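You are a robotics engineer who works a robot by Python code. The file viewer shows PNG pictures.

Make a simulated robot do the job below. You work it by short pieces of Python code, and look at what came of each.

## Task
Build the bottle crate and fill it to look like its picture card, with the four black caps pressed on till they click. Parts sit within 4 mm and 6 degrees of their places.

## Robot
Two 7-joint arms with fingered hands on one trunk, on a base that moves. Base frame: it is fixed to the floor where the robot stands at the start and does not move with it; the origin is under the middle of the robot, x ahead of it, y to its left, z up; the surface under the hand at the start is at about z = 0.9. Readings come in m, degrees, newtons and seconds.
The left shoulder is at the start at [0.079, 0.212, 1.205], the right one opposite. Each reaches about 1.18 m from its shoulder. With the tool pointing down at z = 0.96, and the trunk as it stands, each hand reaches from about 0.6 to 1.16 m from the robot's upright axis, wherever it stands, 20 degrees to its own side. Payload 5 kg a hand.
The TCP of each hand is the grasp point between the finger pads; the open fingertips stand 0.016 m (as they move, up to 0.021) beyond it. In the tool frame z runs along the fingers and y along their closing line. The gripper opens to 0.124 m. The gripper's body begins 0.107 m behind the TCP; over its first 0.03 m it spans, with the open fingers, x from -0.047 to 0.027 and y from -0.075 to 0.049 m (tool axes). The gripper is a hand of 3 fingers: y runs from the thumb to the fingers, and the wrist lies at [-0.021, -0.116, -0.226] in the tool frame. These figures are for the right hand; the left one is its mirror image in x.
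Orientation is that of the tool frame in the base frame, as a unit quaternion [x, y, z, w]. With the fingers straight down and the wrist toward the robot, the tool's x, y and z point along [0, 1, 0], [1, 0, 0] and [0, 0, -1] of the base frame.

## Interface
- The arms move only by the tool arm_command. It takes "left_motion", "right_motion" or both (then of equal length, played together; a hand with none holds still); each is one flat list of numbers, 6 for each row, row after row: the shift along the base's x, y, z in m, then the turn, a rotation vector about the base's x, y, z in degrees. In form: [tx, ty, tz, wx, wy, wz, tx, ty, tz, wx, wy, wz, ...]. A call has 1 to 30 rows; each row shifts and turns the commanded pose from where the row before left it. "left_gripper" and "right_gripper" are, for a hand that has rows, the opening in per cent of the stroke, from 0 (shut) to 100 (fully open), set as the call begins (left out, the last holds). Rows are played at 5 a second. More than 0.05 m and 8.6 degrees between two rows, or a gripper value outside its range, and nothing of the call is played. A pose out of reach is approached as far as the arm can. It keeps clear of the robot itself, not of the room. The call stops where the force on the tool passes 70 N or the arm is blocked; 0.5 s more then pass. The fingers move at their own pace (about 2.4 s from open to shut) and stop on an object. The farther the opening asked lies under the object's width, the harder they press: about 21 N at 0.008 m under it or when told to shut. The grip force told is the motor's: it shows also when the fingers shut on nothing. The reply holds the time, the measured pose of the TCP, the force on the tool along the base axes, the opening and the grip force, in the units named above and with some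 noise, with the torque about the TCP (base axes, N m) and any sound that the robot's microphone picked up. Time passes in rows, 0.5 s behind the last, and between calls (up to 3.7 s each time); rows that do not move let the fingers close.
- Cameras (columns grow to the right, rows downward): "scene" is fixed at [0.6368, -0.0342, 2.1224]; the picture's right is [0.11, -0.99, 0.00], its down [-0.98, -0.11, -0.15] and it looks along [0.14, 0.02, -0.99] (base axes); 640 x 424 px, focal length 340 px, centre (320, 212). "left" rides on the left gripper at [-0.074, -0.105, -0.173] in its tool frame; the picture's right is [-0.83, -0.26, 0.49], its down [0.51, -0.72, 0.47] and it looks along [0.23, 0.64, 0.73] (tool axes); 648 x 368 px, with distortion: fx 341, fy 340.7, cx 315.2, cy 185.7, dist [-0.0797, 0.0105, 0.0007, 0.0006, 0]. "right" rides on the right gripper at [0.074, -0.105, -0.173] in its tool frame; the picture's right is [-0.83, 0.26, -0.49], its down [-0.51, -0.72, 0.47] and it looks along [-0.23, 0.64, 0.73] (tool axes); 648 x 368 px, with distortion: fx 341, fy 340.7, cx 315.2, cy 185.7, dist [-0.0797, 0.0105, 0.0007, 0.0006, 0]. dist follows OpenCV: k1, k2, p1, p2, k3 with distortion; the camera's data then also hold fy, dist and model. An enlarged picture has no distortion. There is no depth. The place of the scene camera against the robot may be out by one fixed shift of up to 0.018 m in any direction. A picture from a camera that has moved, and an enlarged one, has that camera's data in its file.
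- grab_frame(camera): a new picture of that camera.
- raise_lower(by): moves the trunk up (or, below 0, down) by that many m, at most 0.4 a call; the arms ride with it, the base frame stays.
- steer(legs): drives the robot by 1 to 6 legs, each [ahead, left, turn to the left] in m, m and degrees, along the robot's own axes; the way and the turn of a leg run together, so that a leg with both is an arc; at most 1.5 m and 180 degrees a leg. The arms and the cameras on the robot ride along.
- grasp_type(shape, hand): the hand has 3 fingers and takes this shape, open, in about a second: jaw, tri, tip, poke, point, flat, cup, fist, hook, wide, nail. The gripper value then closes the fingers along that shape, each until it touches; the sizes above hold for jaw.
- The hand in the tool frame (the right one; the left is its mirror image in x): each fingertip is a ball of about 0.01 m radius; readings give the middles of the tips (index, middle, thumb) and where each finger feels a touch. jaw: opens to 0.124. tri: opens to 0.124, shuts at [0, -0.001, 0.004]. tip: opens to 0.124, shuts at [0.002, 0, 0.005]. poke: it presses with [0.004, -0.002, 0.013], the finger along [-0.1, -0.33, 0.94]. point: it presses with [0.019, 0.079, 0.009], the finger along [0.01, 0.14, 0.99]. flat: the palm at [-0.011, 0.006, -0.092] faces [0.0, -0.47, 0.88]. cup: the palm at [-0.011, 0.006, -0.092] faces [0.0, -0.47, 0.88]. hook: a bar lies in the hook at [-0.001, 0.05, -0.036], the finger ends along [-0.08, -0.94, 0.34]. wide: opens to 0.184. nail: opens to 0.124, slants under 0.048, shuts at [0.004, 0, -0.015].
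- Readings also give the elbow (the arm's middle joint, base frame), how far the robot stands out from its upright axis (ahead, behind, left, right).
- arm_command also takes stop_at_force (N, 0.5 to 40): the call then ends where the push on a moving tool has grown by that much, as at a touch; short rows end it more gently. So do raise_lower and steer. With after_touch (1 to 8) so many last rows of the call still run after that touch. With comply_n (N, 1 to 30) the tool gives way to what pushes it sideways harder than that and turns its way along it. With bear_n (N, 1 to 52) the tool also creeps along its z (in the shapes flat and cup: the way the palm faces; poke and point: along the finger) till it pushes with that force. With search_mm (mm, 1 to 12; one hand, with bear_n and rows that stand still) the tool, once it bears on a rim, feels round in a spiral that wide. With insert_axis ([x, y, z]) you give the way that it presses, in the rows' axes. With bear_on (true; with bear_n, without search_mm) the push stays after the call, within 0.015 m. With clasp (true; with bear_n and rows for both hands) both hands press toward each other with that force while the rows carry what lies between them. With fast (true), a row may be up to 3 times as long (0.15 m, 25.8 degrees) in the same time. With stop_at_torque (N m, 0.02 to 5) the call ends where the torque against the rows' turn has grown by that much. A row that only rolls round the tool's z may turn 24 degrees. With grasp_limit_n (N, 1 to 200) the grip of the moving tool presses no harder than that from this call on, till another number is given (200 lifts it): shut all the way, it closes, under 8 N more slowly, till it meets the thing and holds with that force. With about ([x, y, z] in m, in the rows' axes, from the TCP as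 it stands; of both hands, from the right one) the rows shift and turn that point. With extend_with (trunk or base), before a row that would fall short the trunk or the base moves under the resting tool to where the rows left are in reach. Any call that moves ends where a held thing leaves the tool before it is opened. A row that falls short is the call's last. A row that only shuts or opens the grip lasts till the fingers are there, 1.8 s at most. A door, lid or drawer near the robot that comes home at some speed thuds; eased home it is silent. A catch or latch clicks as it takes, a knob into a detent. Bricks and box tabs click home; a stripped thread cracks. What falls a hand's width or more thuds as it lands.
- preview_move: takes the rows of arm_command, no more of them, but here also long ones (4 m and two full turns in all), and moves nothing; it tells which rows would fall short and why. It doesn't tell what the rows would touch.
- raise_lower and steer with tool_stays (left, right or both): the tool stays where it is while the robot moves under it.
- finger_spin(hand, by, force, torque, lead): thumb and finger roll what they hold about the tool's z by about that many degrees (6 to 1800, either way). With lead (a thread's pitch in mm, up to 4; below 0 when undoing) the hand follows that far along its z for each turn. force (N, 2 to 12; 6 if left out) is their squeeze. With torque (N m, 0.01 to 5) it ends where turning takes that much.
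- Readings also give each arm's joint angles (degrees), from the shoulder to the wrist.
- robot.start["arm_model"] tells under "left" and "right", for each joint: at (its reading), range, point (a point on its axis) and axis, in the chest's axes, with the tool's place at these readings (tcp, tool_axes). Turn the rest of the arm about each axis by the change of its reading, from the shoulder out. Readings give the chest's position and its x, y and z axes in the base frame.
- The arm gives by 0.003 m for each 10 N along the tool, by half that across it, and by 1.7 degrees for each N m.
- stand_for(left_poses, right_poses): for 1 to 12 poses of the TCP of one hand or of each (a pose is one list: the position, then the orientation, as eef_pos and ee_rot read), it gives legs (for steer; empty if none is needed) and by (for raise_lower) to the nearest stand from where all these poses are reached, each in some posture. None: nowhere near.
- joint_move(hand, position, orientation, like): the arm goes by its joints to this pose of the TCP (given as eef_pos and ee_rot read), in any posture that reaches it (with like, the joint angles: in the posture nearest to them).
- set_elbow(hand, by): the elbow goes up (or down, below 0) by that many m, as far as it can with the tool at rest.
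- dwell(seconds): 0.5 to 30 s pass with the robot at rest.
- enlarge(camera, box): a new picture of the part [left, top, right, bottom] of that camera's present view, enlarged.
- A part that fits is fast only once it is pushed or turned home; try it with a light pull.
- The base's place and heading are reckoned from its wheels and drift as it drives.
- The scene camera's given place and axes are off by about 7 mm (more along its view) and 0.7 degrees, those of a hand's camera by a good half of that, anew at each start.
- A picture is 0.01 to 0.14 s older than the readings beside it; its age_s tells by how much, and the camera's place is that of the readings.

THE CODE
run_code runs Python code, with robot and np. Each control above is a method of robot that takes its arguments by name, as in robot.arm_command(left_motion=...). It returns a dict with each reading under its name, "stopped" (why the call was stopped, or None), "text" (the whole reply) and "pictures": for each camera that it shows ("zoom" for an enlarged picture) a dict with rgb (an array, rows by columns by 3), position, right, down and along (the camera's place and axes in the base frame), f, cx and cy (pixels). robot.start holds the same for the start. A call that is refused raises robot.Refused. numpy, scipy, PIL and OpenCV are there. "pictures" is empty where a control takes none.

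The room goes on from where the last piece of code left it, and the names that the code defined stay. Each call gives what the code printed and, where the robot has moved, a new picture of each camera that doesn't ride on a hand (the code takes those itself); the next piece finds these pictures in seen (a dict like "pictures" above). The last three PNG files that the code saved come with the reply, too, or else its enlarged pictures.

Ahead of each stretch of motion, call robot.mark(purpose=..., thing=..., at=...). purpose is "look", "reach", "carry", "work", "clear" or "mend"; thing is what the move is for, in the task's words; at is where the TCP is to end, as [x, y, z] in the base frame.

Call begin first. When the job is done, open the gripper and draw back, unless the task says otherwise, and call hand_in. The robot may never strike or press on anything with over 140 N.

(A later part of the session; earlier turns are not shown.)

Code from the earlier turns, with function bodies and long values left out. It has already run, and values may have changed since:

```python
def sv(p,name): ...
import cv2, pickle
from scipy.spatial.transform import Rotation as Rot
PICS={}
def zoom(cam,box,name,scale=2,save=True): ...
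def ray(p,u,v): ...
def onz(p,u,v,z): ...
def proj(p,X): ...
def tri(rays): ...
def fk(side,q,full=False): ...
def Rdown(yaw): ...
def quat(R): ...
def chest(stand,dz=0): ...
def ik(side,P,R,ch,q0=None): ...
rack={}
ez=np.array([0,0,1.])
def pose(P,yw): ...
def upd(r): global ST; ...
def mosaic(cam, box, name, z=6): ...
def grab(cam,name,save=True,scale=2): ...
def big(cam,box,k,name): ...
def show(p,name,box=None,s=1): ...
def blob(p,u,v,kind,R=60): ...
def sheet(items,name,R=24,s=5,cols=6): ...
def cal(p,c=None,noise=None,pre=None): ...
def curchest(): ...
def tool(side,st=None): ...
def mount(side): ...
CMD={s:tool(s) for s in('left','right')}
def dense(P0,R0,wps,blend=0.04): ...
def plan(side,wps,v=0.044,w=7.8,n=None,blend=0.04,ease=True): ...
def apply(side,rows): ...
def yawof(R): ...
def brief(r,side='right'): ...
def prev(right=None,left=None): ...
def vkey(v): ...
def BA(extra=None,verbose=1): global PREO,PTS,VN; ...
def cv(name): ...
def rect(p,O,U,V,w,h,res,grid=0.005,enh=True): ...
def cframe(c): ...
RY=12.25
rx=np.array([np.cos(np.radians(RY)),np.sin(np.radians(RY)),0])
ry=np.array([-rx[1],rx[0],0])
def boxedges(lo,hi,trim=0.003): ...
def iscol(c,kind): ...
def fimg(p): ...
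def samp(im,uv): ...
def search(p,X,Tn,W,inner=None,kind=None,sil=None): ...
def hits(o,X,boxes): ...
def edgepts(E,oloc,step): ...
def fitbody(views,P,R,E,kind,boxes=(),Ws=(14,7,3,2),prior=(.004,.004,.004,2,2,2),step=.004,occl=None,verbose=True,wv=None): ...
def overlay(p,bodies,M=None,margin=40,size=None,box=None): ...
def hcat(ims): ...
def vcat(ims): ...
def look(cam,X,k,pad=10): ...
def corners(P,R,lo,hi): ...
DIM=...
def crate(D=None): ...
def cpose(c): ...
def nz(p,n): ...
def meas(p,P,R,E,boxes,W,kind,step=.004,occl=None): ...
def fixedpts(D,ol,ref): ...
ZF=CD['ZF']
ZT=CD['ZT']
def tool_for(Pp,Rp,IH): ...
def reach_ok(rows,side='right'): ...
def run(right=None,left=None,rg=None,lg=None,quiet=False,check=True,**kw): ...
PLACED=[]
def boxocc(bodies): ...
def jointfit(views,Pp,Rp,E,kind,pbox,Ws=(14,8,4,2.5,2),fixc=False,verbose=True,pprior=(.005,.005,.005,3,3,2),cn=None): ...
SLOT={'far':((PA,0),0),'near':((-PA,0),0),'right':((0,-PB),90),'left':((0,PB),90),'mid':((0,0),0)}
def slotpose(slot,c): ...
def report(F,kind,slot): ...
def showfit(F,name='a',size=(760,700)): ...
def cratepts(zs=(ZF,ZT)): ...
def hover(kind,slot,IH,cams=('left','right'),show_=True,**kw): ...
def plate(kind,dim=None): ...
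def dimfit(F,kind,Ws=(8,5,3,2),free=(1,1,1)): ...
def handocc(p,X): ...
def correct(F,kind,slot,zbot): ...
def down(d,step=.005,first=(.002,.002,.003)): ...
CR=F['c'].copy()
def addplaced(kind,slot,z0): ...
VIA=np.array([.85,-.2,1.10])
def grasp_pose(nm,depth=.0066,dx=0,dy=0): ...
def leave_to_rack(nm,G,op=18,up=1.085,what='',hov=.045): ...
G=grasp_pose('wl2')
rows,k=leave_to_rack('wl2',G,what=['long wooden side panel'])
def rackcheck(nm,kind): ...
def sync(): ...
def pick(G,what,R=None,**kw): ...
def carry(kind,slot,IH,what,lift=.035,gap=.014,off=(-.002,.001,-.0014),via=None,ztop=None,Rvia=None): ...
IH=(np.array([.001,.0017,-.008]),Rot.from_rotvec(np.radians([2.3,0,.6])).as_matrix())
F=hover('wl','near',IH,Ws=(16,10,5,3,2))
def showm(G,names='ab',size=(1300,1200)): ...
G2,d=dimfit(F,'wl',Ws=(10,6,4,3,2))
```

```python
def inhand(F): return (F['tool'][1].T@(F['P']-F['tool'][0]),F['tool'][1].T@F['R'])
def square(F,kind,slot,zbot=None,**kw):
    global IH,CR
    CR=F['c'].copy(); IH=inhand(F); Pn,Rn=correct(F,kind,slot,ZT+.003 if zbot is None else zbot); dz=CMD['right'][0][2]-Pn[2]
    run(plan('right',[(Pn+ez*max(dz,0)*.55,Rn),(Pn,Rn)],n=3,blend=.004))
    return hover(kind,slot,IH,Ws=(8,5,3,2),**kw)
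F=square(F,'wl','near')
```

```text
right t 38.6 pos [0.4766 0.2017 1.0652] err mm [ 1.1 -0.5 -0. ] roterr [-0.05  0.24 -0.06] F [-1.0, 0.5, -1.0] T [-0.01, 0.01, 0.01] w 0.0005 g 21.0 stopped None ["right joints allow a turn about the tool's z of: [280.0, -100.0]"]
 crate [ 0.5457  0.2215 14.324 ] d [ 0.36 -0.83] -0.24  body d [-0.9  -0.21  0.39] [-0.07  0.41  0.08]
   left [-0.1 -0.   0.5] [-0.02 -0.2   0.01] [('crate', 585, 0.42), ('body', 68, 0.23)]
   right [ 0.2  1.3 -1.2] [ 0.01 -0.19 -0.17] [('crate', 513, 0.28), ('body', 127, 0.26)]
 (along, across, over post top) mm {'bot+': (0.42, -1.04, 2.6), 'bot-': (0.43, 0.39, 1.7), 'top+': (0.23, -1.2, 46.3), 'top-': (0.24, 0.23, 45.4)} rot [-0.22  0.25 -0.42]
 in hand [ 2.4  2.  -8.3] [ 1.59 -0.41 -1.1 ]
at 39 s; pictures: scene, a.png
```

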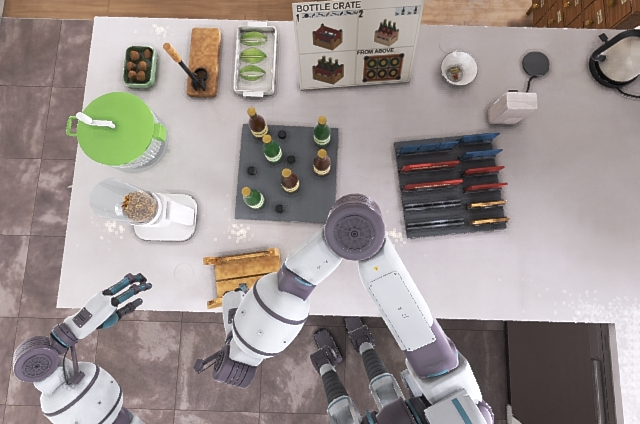

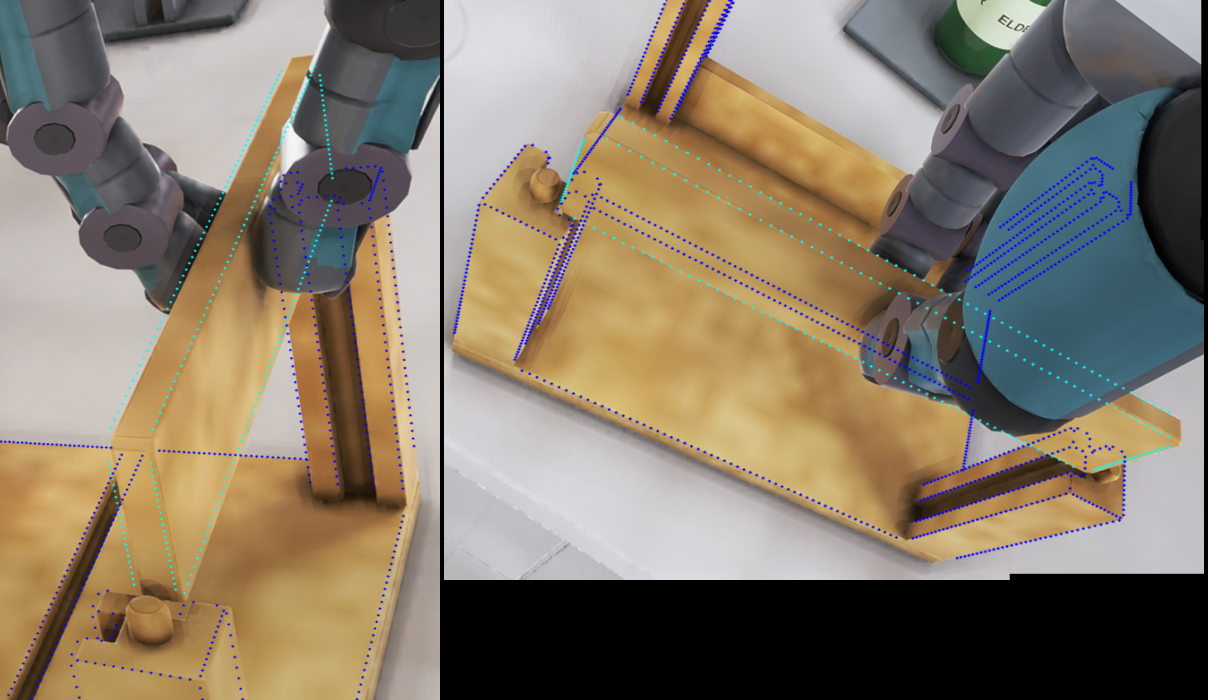

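```python
def setpose(v,w): q=dict(v); q.update({k:w[k] for k in('position','right','down','along')}); return q
LEFTP=G2['V'][0]
def staged(V,Pp,Rp,kind,Ws=(18,12,7,4,3,2),E=None,pbox=None,col=None,**kw):
    global LEFTP
    if E is None: E,lo,hi=plate(kind); pbox=[(lo,hi)]; col=kind[0]
    V=[setpose(v,LEFTP) if v['cam']=='left' else v for v in V]
    A=jointfit(V,Pp,Rp,None,None,pbox,Ws=(16,9,4),verbose=False)
    c0=CR.copy(); globals()['CR']=A['c']
    try: F=jointfit(A['V'],Pp,Rp,E,col,pbox,Ws=Ws,**kw)
    finally: globals()['CR']=c0
    print(' crate moved',((F['c']-c0)*[1e3,1e3,1]).round(2))
    for v in F['V']:
        if v['cam']=='left': LEFTP=v
    return F
def hover(kind,slot,IH,cams=('left','right'),show_=True,Ws=None,**kw):
    E,lo,hi=plate(kind); P,R=tool('right'); Pp,Rp=P+R@IH[0],R@IH[1]
    V=[look(c,corners(Pp,Rp,lo,hi)+cratepts(),{'left':5,'right':2.5,'scene':6}[c]) for c in cams]
    F=staged(V,Pp,Rp,kind,**kw); report(F,kind,slot); F['V0']=V; F['tool']=(P,R)
    print(' in hand',(R.T@(F['P']-P)*1e3).round(1),np.degrees(Rot.from_matrix(R.T@F['R']).as_rotvec()).round(2))
    if show_: showfit(F)
    return F
V0,tl=F['V0'],F['tool']
F=staged(V0,tl[0]+tl[1]@IH[0],tl[1]@IH[1],'wl'); F['V0']=V0;F['tool']=tl; report(F,'wl','near'); showfit(F)
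```

```text
crate [ 0.5455  0.2215 14.5519] d [0.04 0.07] 0.0  body d [-1.06 -0.8  -0.14] [-0.22  0.31  0.08]
   left [-0.   0.  -0.1] [-0.   -0.01  0.  ] [('crate', 752, 0.25), ('body', 181, 0.62)]
   right [0.1 0.  0.1] [ 0.02  0.02 -0.01] [('crate', 517, 0.26), ('body', 147, 0.3)]
 crate moved [ 0.12 -0.76 -0.01]
 (along, across, over post top) mm {'bot+': (0.33, -0.91, 2.9), 'bot-': (0.33, -0.26, 2.4), 'top+': (0.22, -1.2, 46.6), 'top-': (0.22, -0.54, 46.1)} rot [-0.37  0.14 -0.19]
at 39 s; pictures: a.png
```

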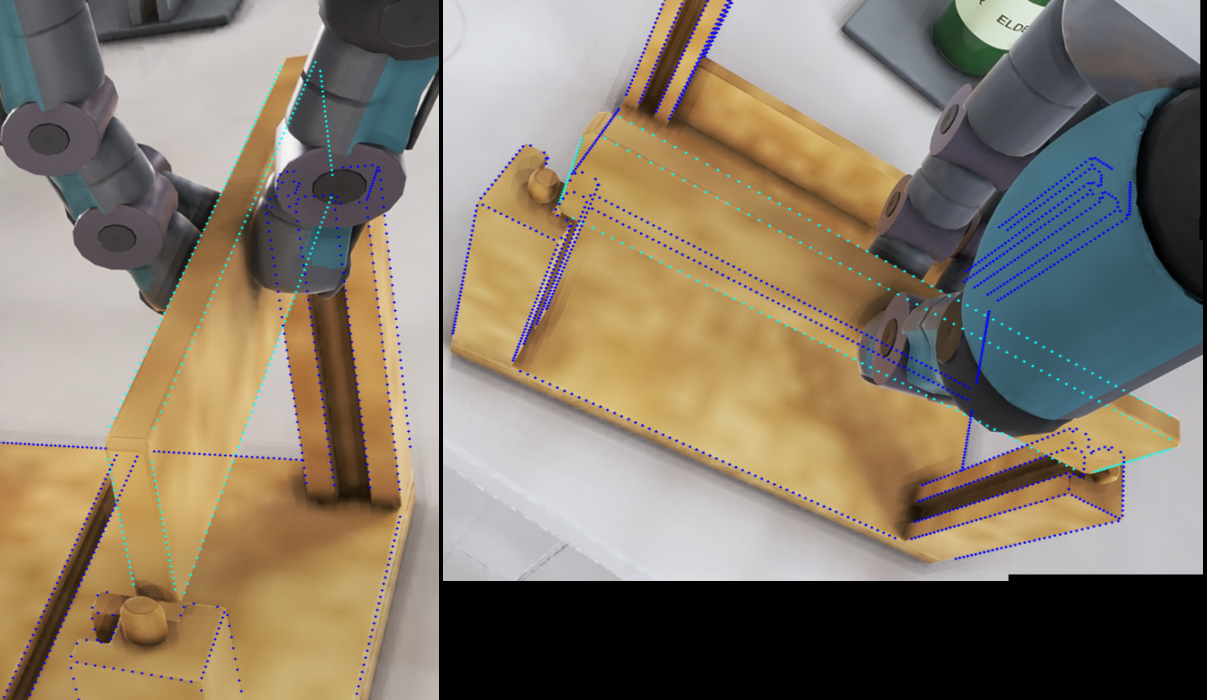

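```python
def insert(F,kind,slot,zfinal,stop=5,extra=.0015):
    global CR,IH
    CR=F['c'].copy(); IH=inhand(F); H=DIM[kind][2]; zb=(F['P']+F['R']@[0,0,H])[2]
    Pn,Rn=correct(F,kind,slot,zb-.0005); r0=plan('right',[(Pn,Rn)],n=1)
    d=zb-.0005-zfinal+extra; rows=np.vstack([r0,down(d,step=max(.005,(d-.005)/26),first=(.001,.0015,.0025))])
    z0=tool('right')[0][2]; r=run(rows,stop_at_force=stop); went=z0-tool('right')[0][2]
    print('went mm',round(went*1e3,1),'of',round((zb-zfinal)*1e3,1)); return zb-zfinal-went
rem=insert(F,'wl','near',ZF); grab('left','a')
```

```text
right t 44.8 pos [0.4779 0.2015 0.9507] err mm [0. 0. 0.] roterr [ 0.47  0.29 -0.27] F [1.3, 2.0, 1.2] T [0.03, -0.01, 0.0] w 0.0005 g 20.9 stopped stopped in row 27 (right hand): the force on the tool changed by as much as was asked; the commanded pose now lies on the row's line, as far along as the tool got ["right joints allow a turn about the tool's z of: [240.0, -160.0]", "stopped in row 27 (right hand): the force on the tool changed by as much as was asked; the commanded pose now lies on the row's line, as far along as the tool got"]
went mm 114.5 of 115.8
at 45 s; pictures: scene, a.png
```

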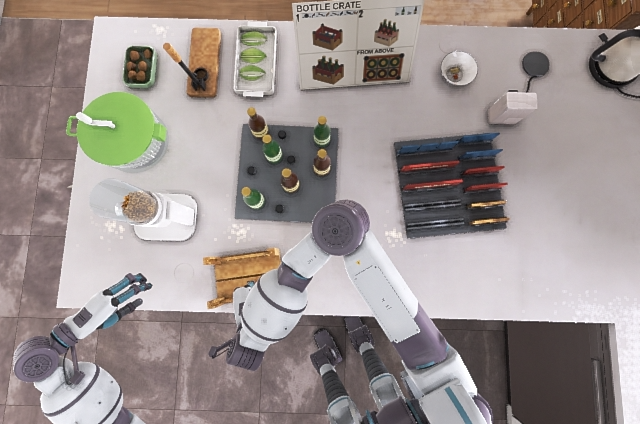

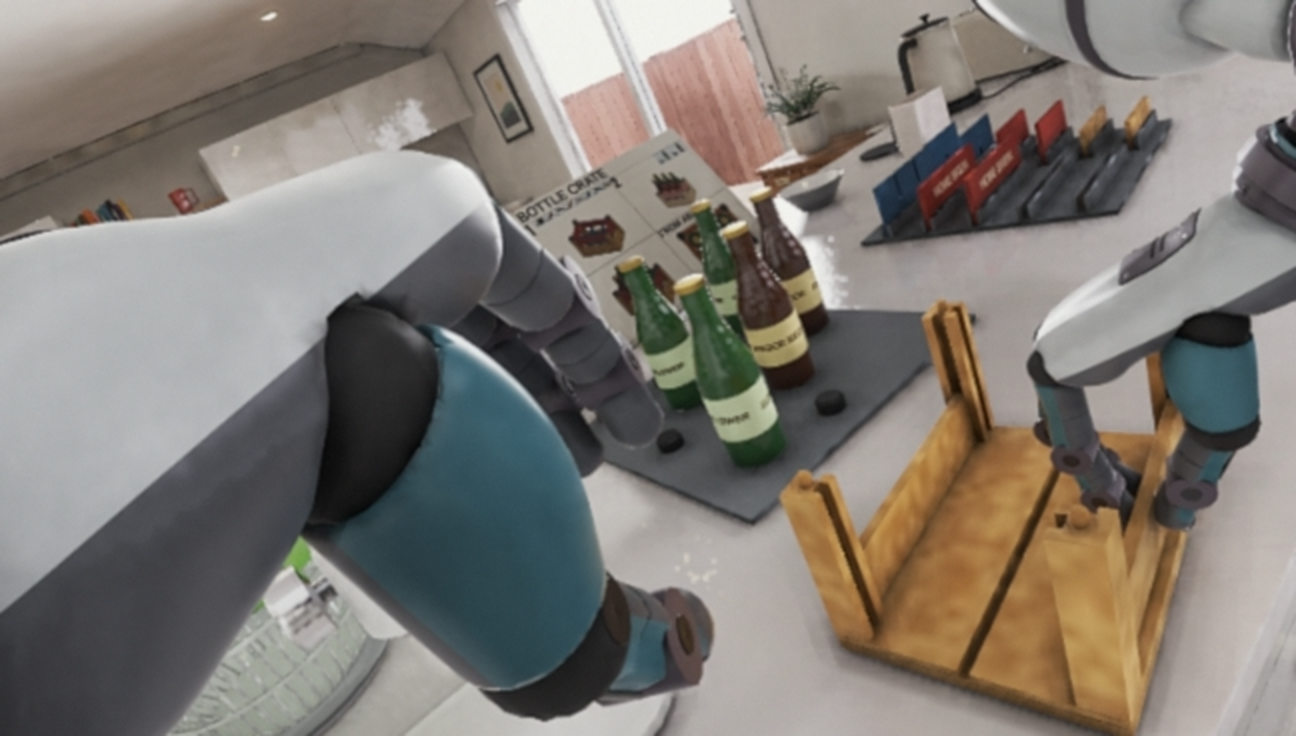

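```python
addplaced('wl','near',ZF)
def go_rack(nm,G,what,last,op=18,op0=18,up=1.085,hov=.045,R=None):
    P0,R0=CMD['right']; Rr=Rdown(RY) if R is None else R
    top=P0*[1,1,0]+ez*max(up,P0[2]+.045); y0=yawof(R0)
    wp=[(top,R0),(VIA,Rdown(RY if y0<30 else 38))]
    if G[1]<-.48 and G[0]<.9: wp.append(([.87,-.45,1.085],Rr))
    wp+=[(G+ez*(hov+.05),Rr),(G+ez*hov,Rr)]
    rows=plan('right',wp,blend=[.03]+[.1]*(len(wp)-3)+[.04]); print(len(rows)); assert reach_ok(rows)
    robot.mark(purpose='clear',thing=last,at=[float(x) for x in top])
    run(np.zeros((1,6)),rg=op0,quiet=True)
    robot.mark(purpose='reach',thing=what,at=[float(x) for x in G])
    if len(rows)>30: raise RuntimeError
    return run(rows,check=False,rg=None)
G=grasp_pose('ws1'); go_rack('ws1',G,'short wooden end panel','long wooden side panel')
Pf,Rf=rackcheck('ws1','ws')
```

```text
27
right t 52.2 pos [ 0.833  -0.6008  0.9894] err mm [-0.8  0.9 -0.1] roterr [-0.02  0.16  0.09] F [0.4, -0.3, -0.1] T [0.01, 0.0, 0.03] w 0.0205 g 0.0 stopped None ["right joints allow a turn about the tool's z of: [340.0, -10.0]"]
  fit d [-0.4   1.38 -0.01] [-0.01  0.   -0.01] sd [0.11 0.24 0.3 ] [0.3  0.1  0.29] [(39, 0.2)]
at 52 s; pictures: scene, a.png
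```

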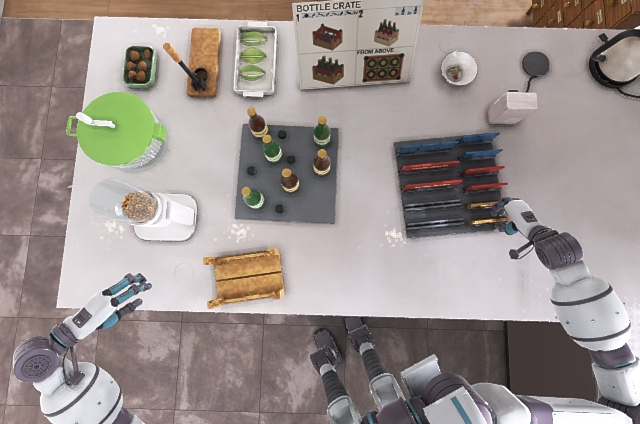

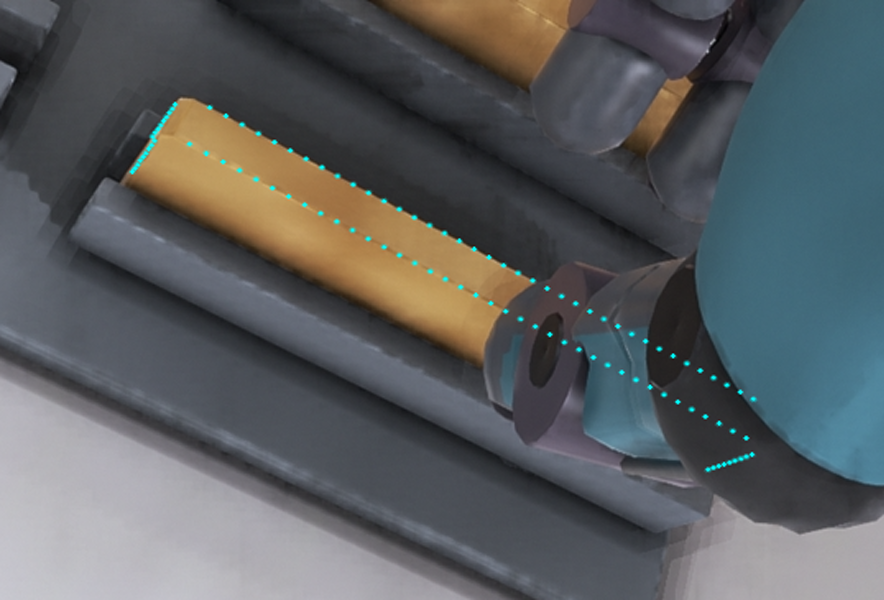

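```python
def scenecrate(name='c'):
    v=look('scene',cratepts(),6); A=jointfit([v],np.zeros(3),np.eye(3),None,None,[],Ws=(12,6,3,2))
    EC,BC=crate(); Pc,Rc=cpose(A['c']); show(overlay(A['V'][0],[(Pc,Rc,EC,BC+PLACED,(0,0,255))],size=(1100,800)),name); return A
A=scenecrate()
pick(G,'short wooden end panel')
IH=(np.array([.001,.0017,-.008]),Rot.from_rotvec(np.radians([2.0,0,0])).as_matrix())
carry('ws','right',IH,'short wooden end panel',lift=.04,via=[([.87,-.47,1.07],Rdown(RY))],off=(0,0,0))
F=hover('ws','right',IH)
```

```text
crate [ 0.544   0.2206 14.4741] d [-1.48 -0.93] -0.08  body d [ 0. -0. -0.] [-0. -0. -0.]
   scene [0. 0. 0.] [-0. -0. -0.] [('crate', 994, 0.27)]
right t 53.4 pos [ 0.835 -0.602  0.944] err mm [ 1.2 -0.3 -0.5] roterr [-0.02  0.16  0.09] F [0.1, 0.2, 0.6] T [0.01, 0.0, 0.0] w 0.0205 g 0.0 stopped None ["right joints allow a turn about the tool's z of: [340.0, -10.0]"]
right t 55.1 pos [ 0.835  -0.6021  0.9439] err mm [ 1.2 -0.4 -0.6] roterr [0.13 0.34 0.09] F [0.4, 0.1, -0.4] T [0.04, -0.03, -0.03] w 0.0001 g 21.0 stopped None ["right joints allow a turn about the tool's z of: [340.0, -10.0]"]
[[0.0078, 0.0095, 0.0061], [-0.0167, 0.0112, 0.0047], [0.0009, -0.0112, 0.0043]]
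23 [[0.0, 0.0, 0.0169], [0.0027, 0.0099, 0.0295], [0.0095, 0.0346, 0.0225]]
right t 60.2 pos [0.5732 0.1184 1.0788] err mm [ 0.4 -1.7  1.4] roterr [-0.26 -0.05 -0.3 ] F [0.0, -1.4, 0.0] T [0.02, 0.01, 0.01] w 0.0005 g 21.4 stopped None ["right joints allow a turn about the tool's z of: [350.0, 0.0]"]
[117.1, 41.8, -100.2, 128.8, -102.6, 45.7, -157.7] [0.8127, -0.3917, 1.3591]
 crate [ 0.5452  0.2228 14.553 ] d [0.01 0.03] -0.01  body d [ 1.04 -1.79 -1.56] [ 0.39 -0.79 -0.49]
   left [-0.  0.  0.] [ 0.01 -0.01 -0.01] [('crate', 838, 0.26), ('body', 141, 0.32)]
   right [0.4 0.1 0.1] [-0.02  0.06  0.01] [('crate', 536, 0.33), ('body', 100, 0.61)]
 crate moved [-0.26  1.26  0.  ]
 (along, across, over post top) mm {'bot+': (0.59, -5.5, 16.2), 'bot-': (0.6, -5.07, 17.9), 'top+': (1.18, -4.99, 59.9), 'top-': (1.2, -4.57, 61.6)} rot [ 0.66 -0.78 -0.19]
 in hand [ 2.  -0.  -9.6] [ 2.39 -0.78 -0.5 ]
at 60 s; pictures: scene, c.png, a.png
```

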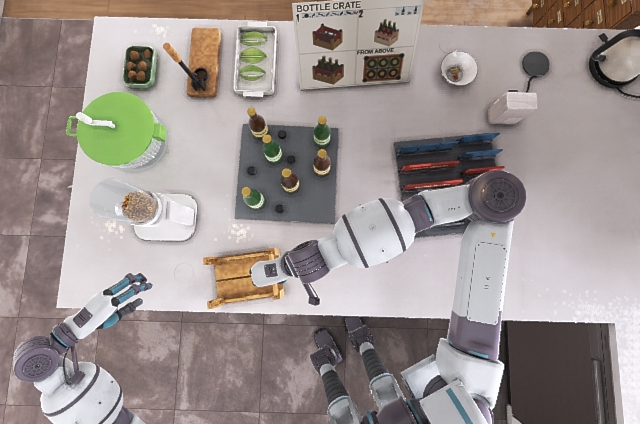

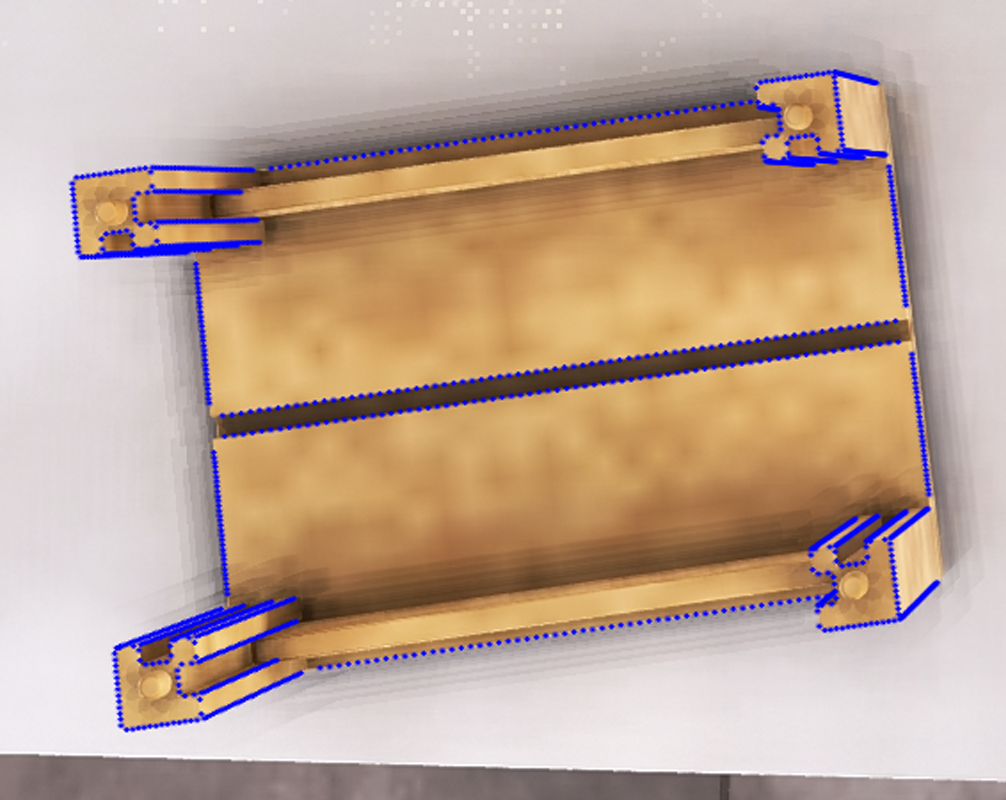

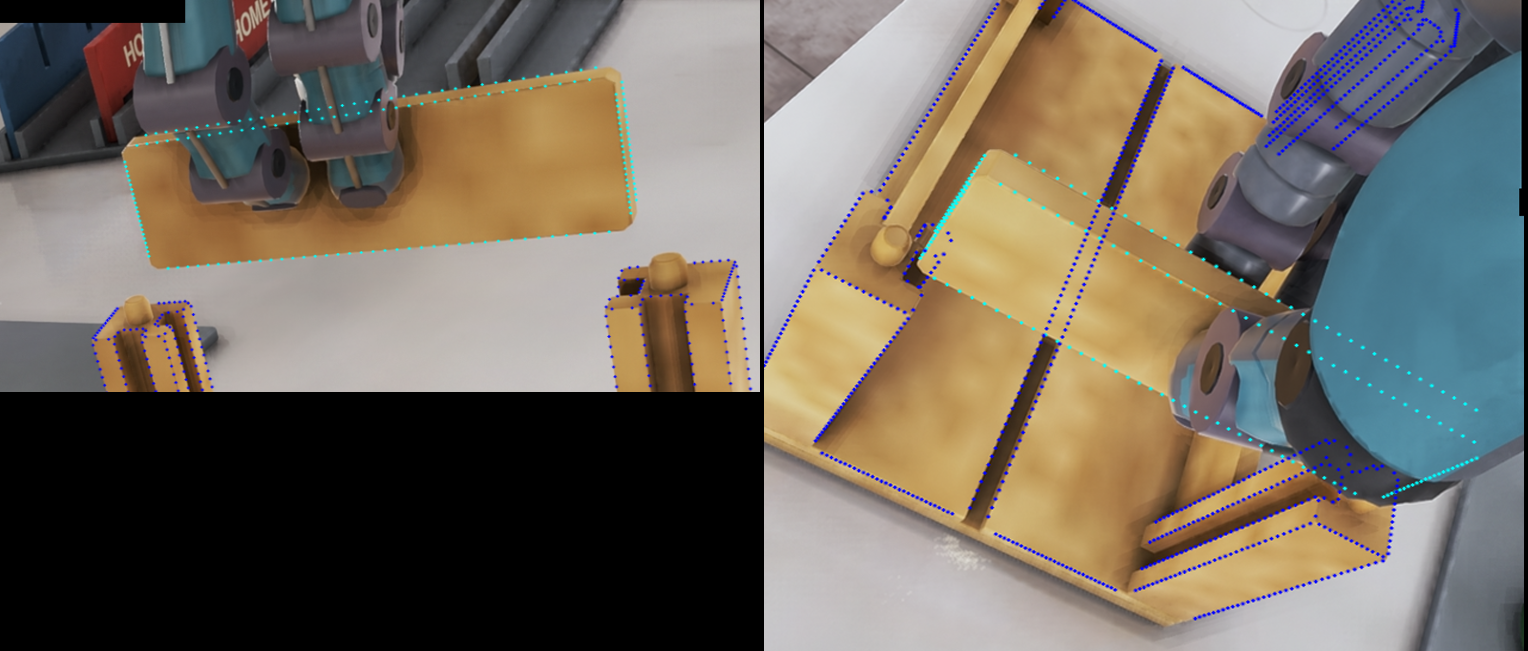

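```python
CR=A['c'].copy()
F=hover('ws','right',inhand(F),cams=('left','right','scene'))
G2,d=dimfit(F,'ws',Ws=(6,4,3,2)); report(G2,'ws','right'); showm(G2,'abc',size=(1000,800))
```

```text
crate [ 0.5441  0.2206 14.4906] d [0.02 0.01] 0.01  body d [ 1.78 -1.8  -0.01] [ 0.08 -0.05  0.06]
   left [-0.1 -0.1  0. ] [ 0.01 -0.01  0.01] [('crate', 839, 0.23), ('body', 139, 0.33)]
   right [0.5 0.1 0.1] [-0.02  0.07  0.02] [('crate', 541, 0.35), ('body', 101, 0.68)]
   scene [0. 0. 0.] [ 0. -0. -0.] [('crate', 775, 0.29), ('body', 70, 0.27)]
 crate moved [ 0.08 -0.03  0.02]
 (along, across, over post top) mm {'bot+': (0.55, -5.49, 16.1), 'bot-': (0.56, -5.07, 17.9), 'top+': (1.18, -4.93, 59.8), 'top-': (1.19, -4.51, 61.6)} rot [ 0.74 -0.82 -0.19]
 in hand [ 3.8 -1.8 -9.7] [ 2.47 -0.83 -0.44]
 dims [125.0802   7.1071  43.7606] [0.18, 0.29, 0.22]
 (along, across, over post top) mm {'bot+': (0.47, -5.74, 16.0), 'bot-': (0.49, -5.05, 17.9), 'top+': (1.14, -4.96, 59.7), 'top-': (1.16, -4.27, 61.6)} rot [ 1.03 -0.87 -0.31]
at 60 s; pictures: a.png, b.png, c.png
```

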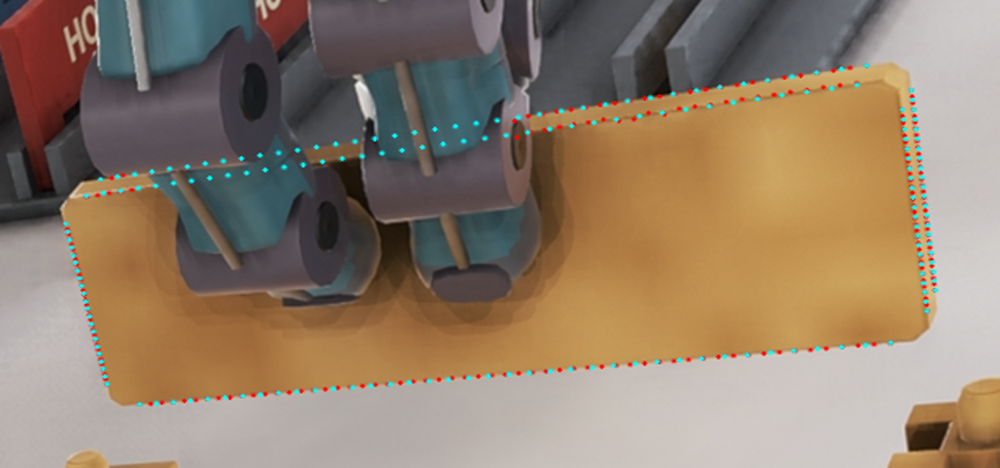

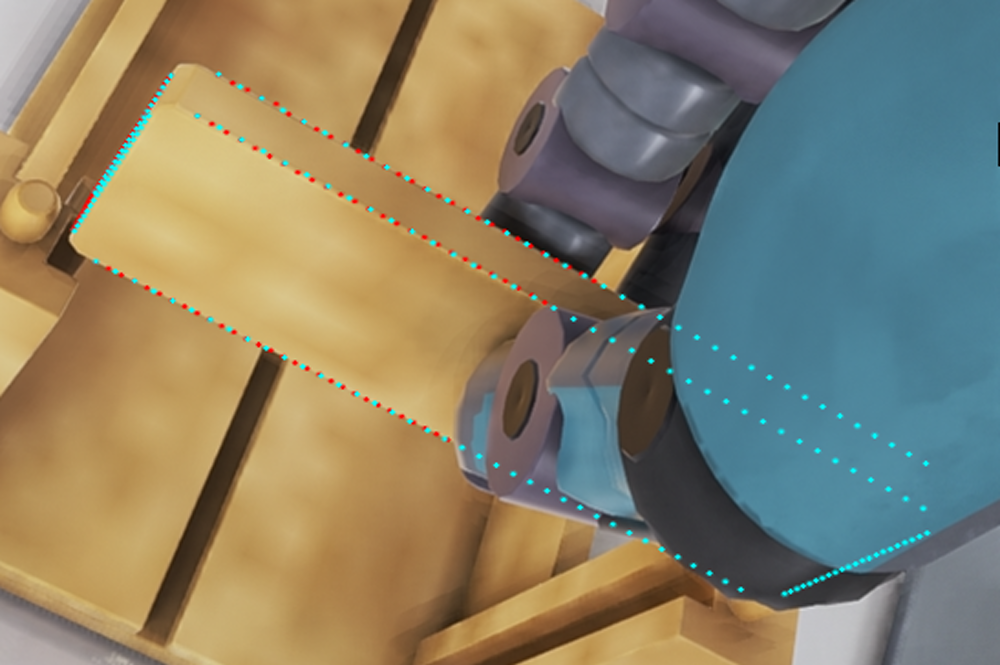

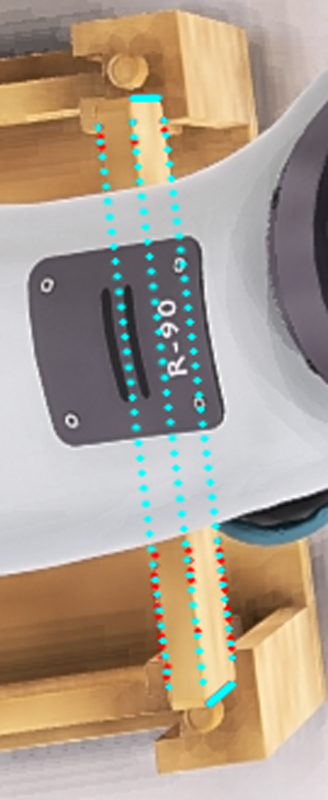

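```python
DIM['ws']=(.1251,.0073,.0437); DIM['wl']=(.1932,.0075,.0436)
F=square(F,'ws','right',cams=('left','right','scene'))
```

```text
right t 61.2 pos [0.5729 0.1247 1.0639] err mm [ 0.3 -0.4  0.6] roterr [ 0.03 -0.01  0.01] F [-0.2, 0.0, 0.6] T [-0.03, -0.01, -0.03] w 0.0005 g 21.2 stopped None ["right joints allow a turn about the tool's z of: [340.0, 0.0]"]
 crate [ 0.5441  0.2205 14.4996] d [ 0.01 -0.01] 0.0  body d [-0.11  0.23  0.31] [0.25 0.08 0.05]
   left [-0.1 -0.  -0. ] [ 0.   -0.01  0.  ] [('crate', 824, 0.25), ('body', 139, 0.28)]
   right [0.4 0.  0. ] [-0.    0.07  0.02] [('crate', 544, 0.37), ('body', 99, 0.26)]
   scene [ 0.  0. -0.] [-0.  0. -0.] [('crate', 750, 0.26), ('body', 79, 0.12)]
 crate moved [ 0.01 -0.05  0.01]
 (along, across, over post top) mm {'bot+': (-0.3, 1.31, 1.9), 'bot-': (-0.3, 1.87, 1.8), 'top+': (-0.34, 1.28, 45.6), 'top-': (-0.34, 1.84, 45.5)} rot [-0.04  0.05 -0.25]
 in hand [ 3.7 -1.6 -9.4] [ 2.72 -0.75 -0.39]
at 61 s; pictures: scene, a.png
```

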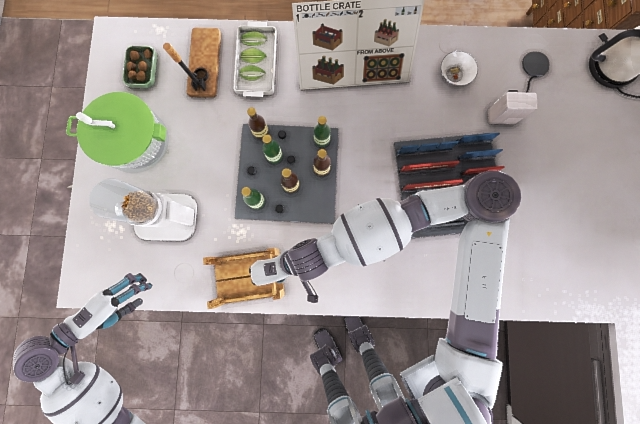

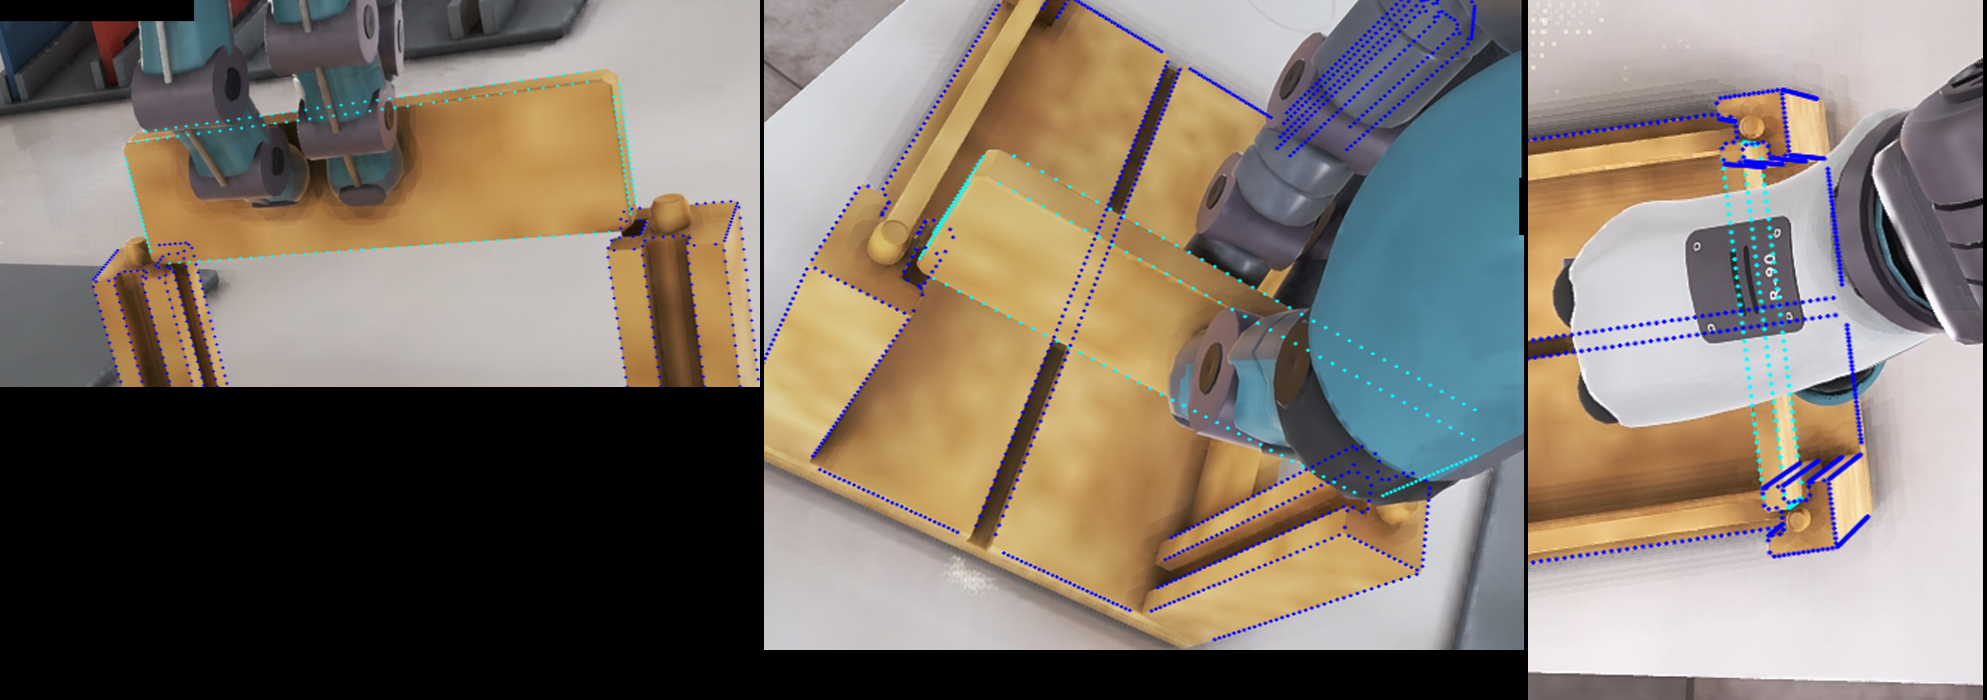

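```python
def nudge(F,kind,slot,dz=.0003,**kw):
    global IH,CR
    CR=F['c'].copy(); IH=inhand(F); zb=(F['P']+F['R']@[0,0,DIM[kind][2]])[2]; Pn,Rn=correct(F,kind,slot,zb-dz)
    run(plan('right',[(Pn,Rn)],n=1)); return hover(kind,slot,IH,**kw)
def off(F,kind,slot):
    L,T_,H=DIM[kind]; S,Rs=slotpose(slot,F['c']); d=[Rs.T@(F['P']+F['R']@[s*L/2,0,H]-S)-[s*L/2,0,0] for s in(1,-1)]
    return max(abs(x[0]) for x in d)*1e3,max(abs(x[1]) for x in d)*1e3
C3=('left','right','scene')
F=nudge(F,'ws','right',cams=C3); print(off(F,'ws','right'))
if max(off(F,'ws','right'))<.9: rem=insert(F,'ws','right',ZF); grab('left','b')
```

```text
right t 61.7 pos [0.5728 0.1225 1.0629] err mm [ 0.1 -1.  -0.1] roterr [0.17 0.06 0.27] F [0.7, -0.2, -0.3] T [0.01, 0.0, 0.02] w 0.0005 g 20.8 stopped None ["right joints allow a turn about the tool's z of: [340.0, 0.0]"]
 crate [ 0.5441  0.2205 14.5049] d [ 0.01 -0.02] 0.0  body d [-0.22 -0.01 -0.03] [ 0.09 -0.03  0.  ]
   left [-0.1 -0.1 -0. ] [ 0.   -0.01  0.  ] [('crate', 823, 0.24), ('body', 139, 0.25)]
   right [0.3 0.  0. ] [0.   0.05 0.02] [('crate', 533, 0.35), ('body', 100, 0.27)]
   scene [ 0.  0. -0.] [-0.  0. -0.] [('crate', 766, 0.28), ('body', 78, 0.19)]
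 crate moved [0.01 0.   0.01]
 (along, across, over post top) mm {'bot+': (0.12, -0.8, 0.8), 'bot-': (0.12, -0.26, 0.8), 'top+': (0.12, -0.85, 44.5), 'top-': (0.12, -0.31, 44.5)} rot [-0.07  0.   -0.24]
 in hand [ 3.5 -1.6 -9.4] [ 2.81 -0.78 -0.39]
(np.float64(0.11786774629869018), np.float64(0.7968509472896201))
right t 67.4 pos [0.5734 0.1231 0.9492] err mm [ 0.7 -0.9  1.6] roterr [-0.23  0.03 -0.07] F [0.1, 0.0, 4.1] T [0.01, 0.01, 0.0] w 0.0002 g 20.4 stopped None ["right joints allow a turn about the tool's z of: [340.0, -10.0]"]
went mm 113.7 of 113.9
at 67 s; pictures: scene, a.png, b.png
```

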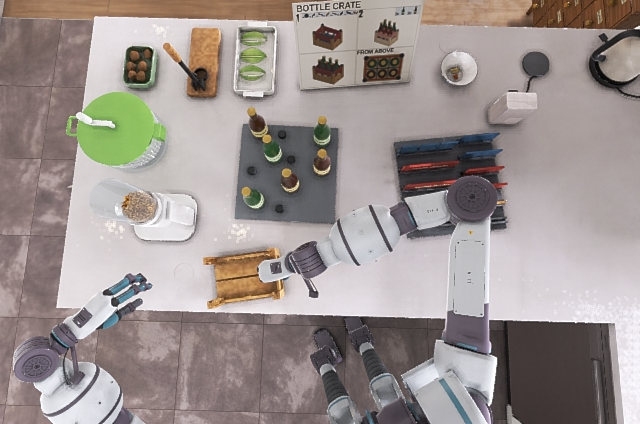

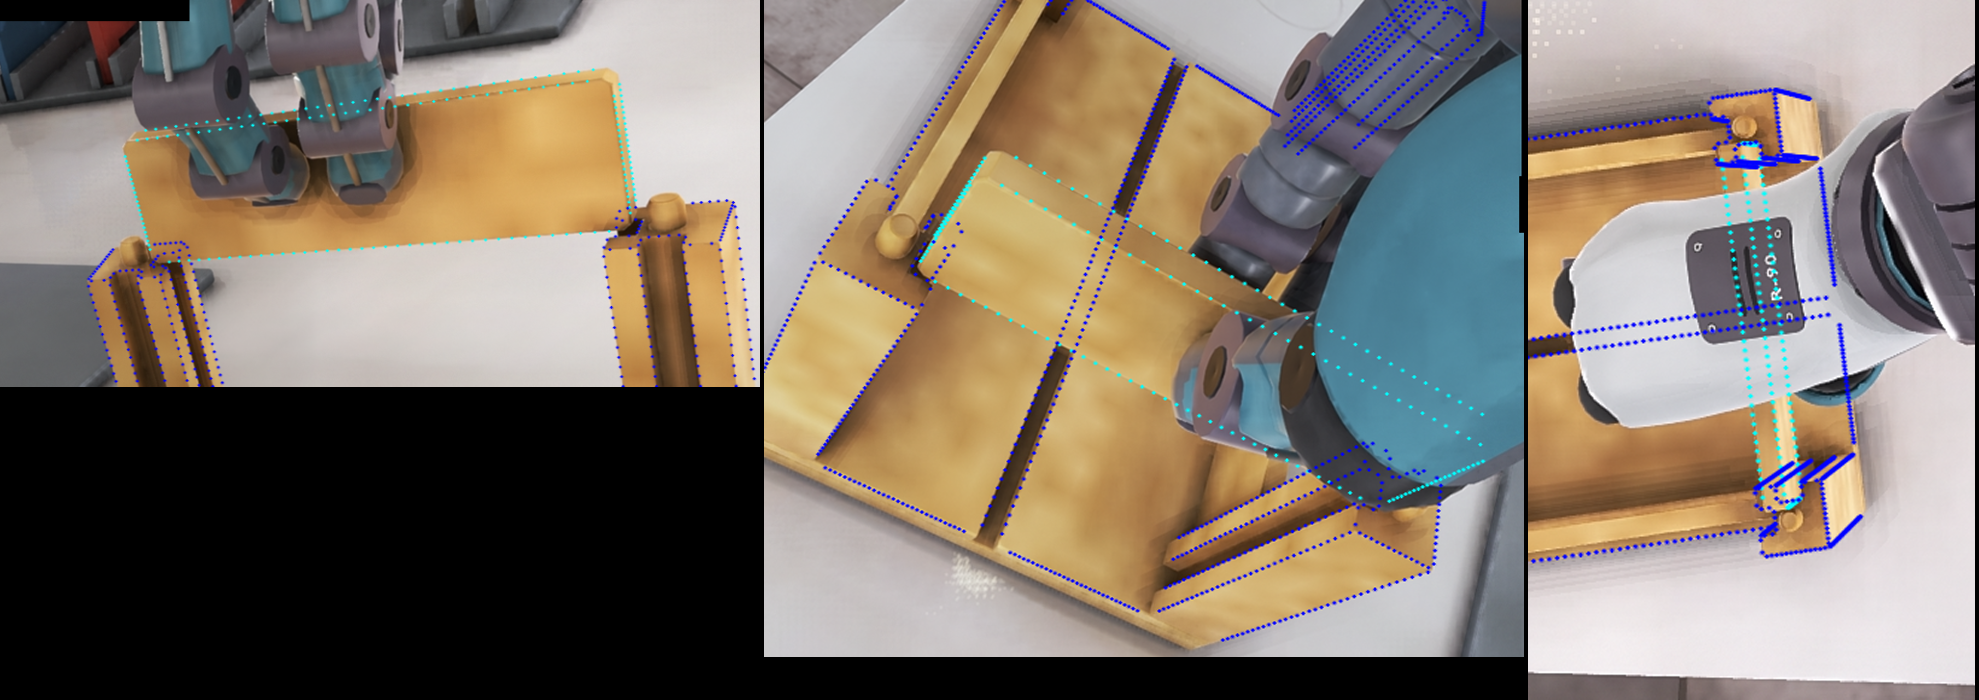

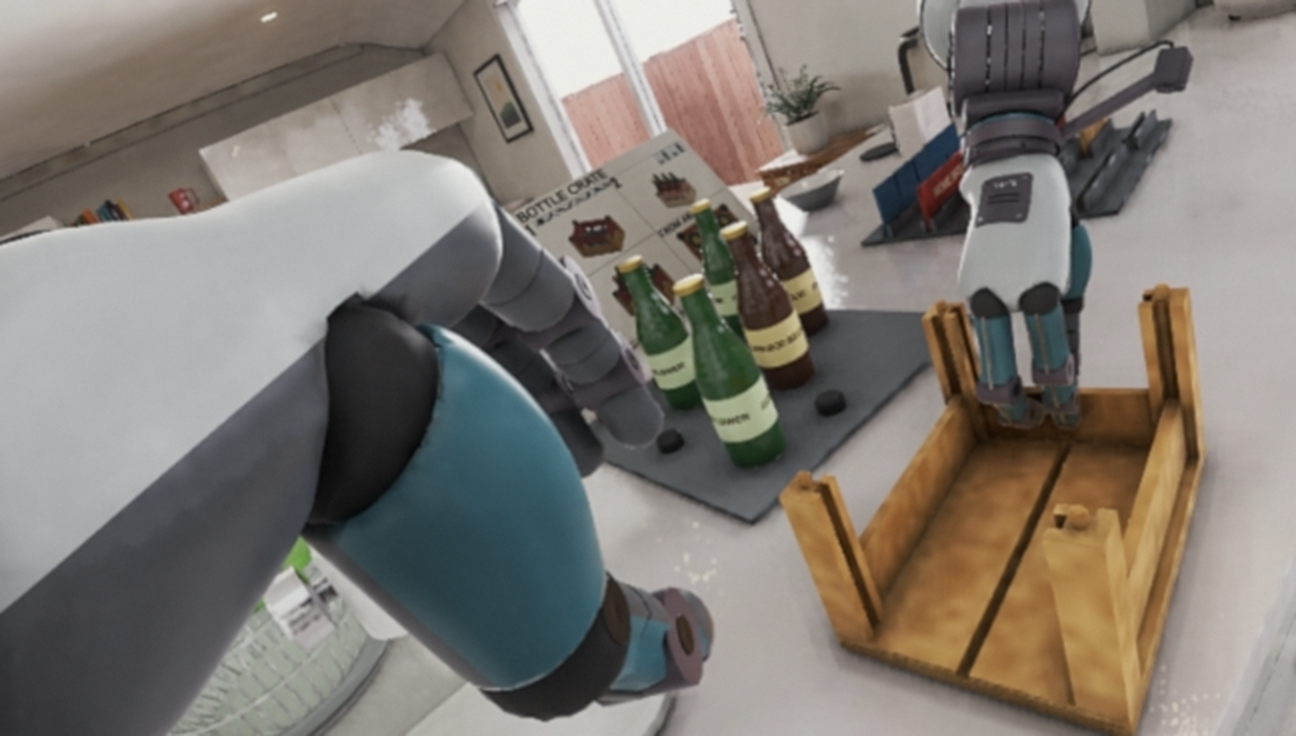

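```python
addplaced('ws','right',ZF)
print([(k,v['st']['t']) for k,v in PICS.items() if 'st' in v and v['cam']!='right'])
ims=[]
for nm in [k for k,v in PICS.items() if 'st' in v and v['cam']=='left' and v['st']['t'] in(17.8,37.6)][:3]+['LR4']:
    p=cal(PICS[nm]); P,R=tool('right',p['st']); print(nm,R.T@(p['position']-P))
    ims.append(rect(p,P+R@[-0.008,0.03,-0.03],-R[:,1],-R[:,2],.055,.06,.00025,grid=.01,enh=False))
show(hcat(ims),'a')
```

```text
[('LB1', 1.8), ('SB1', 1.8), ('LB2', 4.9), ('SB2', 4.9), ('LB3', 7.9), ('LC3', 7.9), ('LR3', 7.9), ('LR4', 9.4), ('LR5', 11.2), ('l2', 12.7), ('s3', 12.7), ('l4', 16.7), ('l6', 17.8), ('l8', 23.8), ('l11', 37.6), ('l13', 38.6), ('s16', 52.2), ('l17', 60.2), ('l19', 60.2), ('s21', 60.2), ('l22', 61.2), ('s24', 61.2), ('l25', 61.7), ('s27', 61.7)]
l6 [ 0.3493 -0.2102 -0.2018]
l11 [ 0.3476 -0.0751 -0.1838]
LR4 [ 1.0206 -0.2874 -0.3077]
at 67 s; pictures: a.png
```

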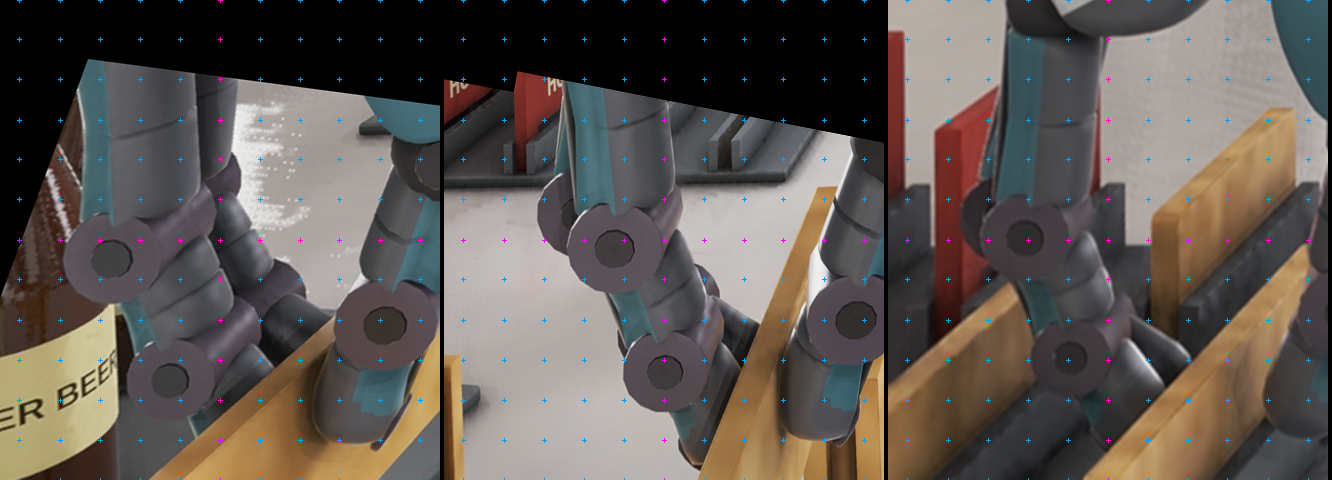

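```python
p=cv('LR3'); ims=[]
for nm in('rl1','rs1','bl','bs1'):
    k_=nm[:2]; ims.append(rect(p if nm!='bl' else cv('RB3'),rack[nm]-rx*DIM[k_][1]/2-ez*.035,-ry,ez,.105,.045,.0003,grid=.01,enh=False))
show(vcat([hcat(ims[:2]),hcat(ims[2:])]),'b')
G=grasp_pose('rs1',depth=.007); go_rack('rs1',G,'short red end panel','short wooden end panel',op0=15)
DIM['rs']=(.1251,.0074,.0692); DIM['rl']=(.1932,.0075,.0692)
Pf,Rf=rackcheck('rs1','rs')
```

```text
24
right t 74.7 pos [ 0.9482 -0.5801  1.0132] err mm [-2.3 -3.9 -0.9] roterr [ 0.29  0.36 -0.23] F [0.6, -0.6, -0.1] T [0.02, 0.01, 0.01] w 0.019 g 0.1 stopped None ["right joints allow a turn about the tool's z of: [340.0, -10.0]"]
  fit d [ 1.69  1.29 -0.04] [ 0.08 -0.02  0.13] sd [0.08 0.18 0.31] [0.33 0.1  0.19] [(53, 0.1)]
at 75 s; pictures: scene, b.png, a.png
```

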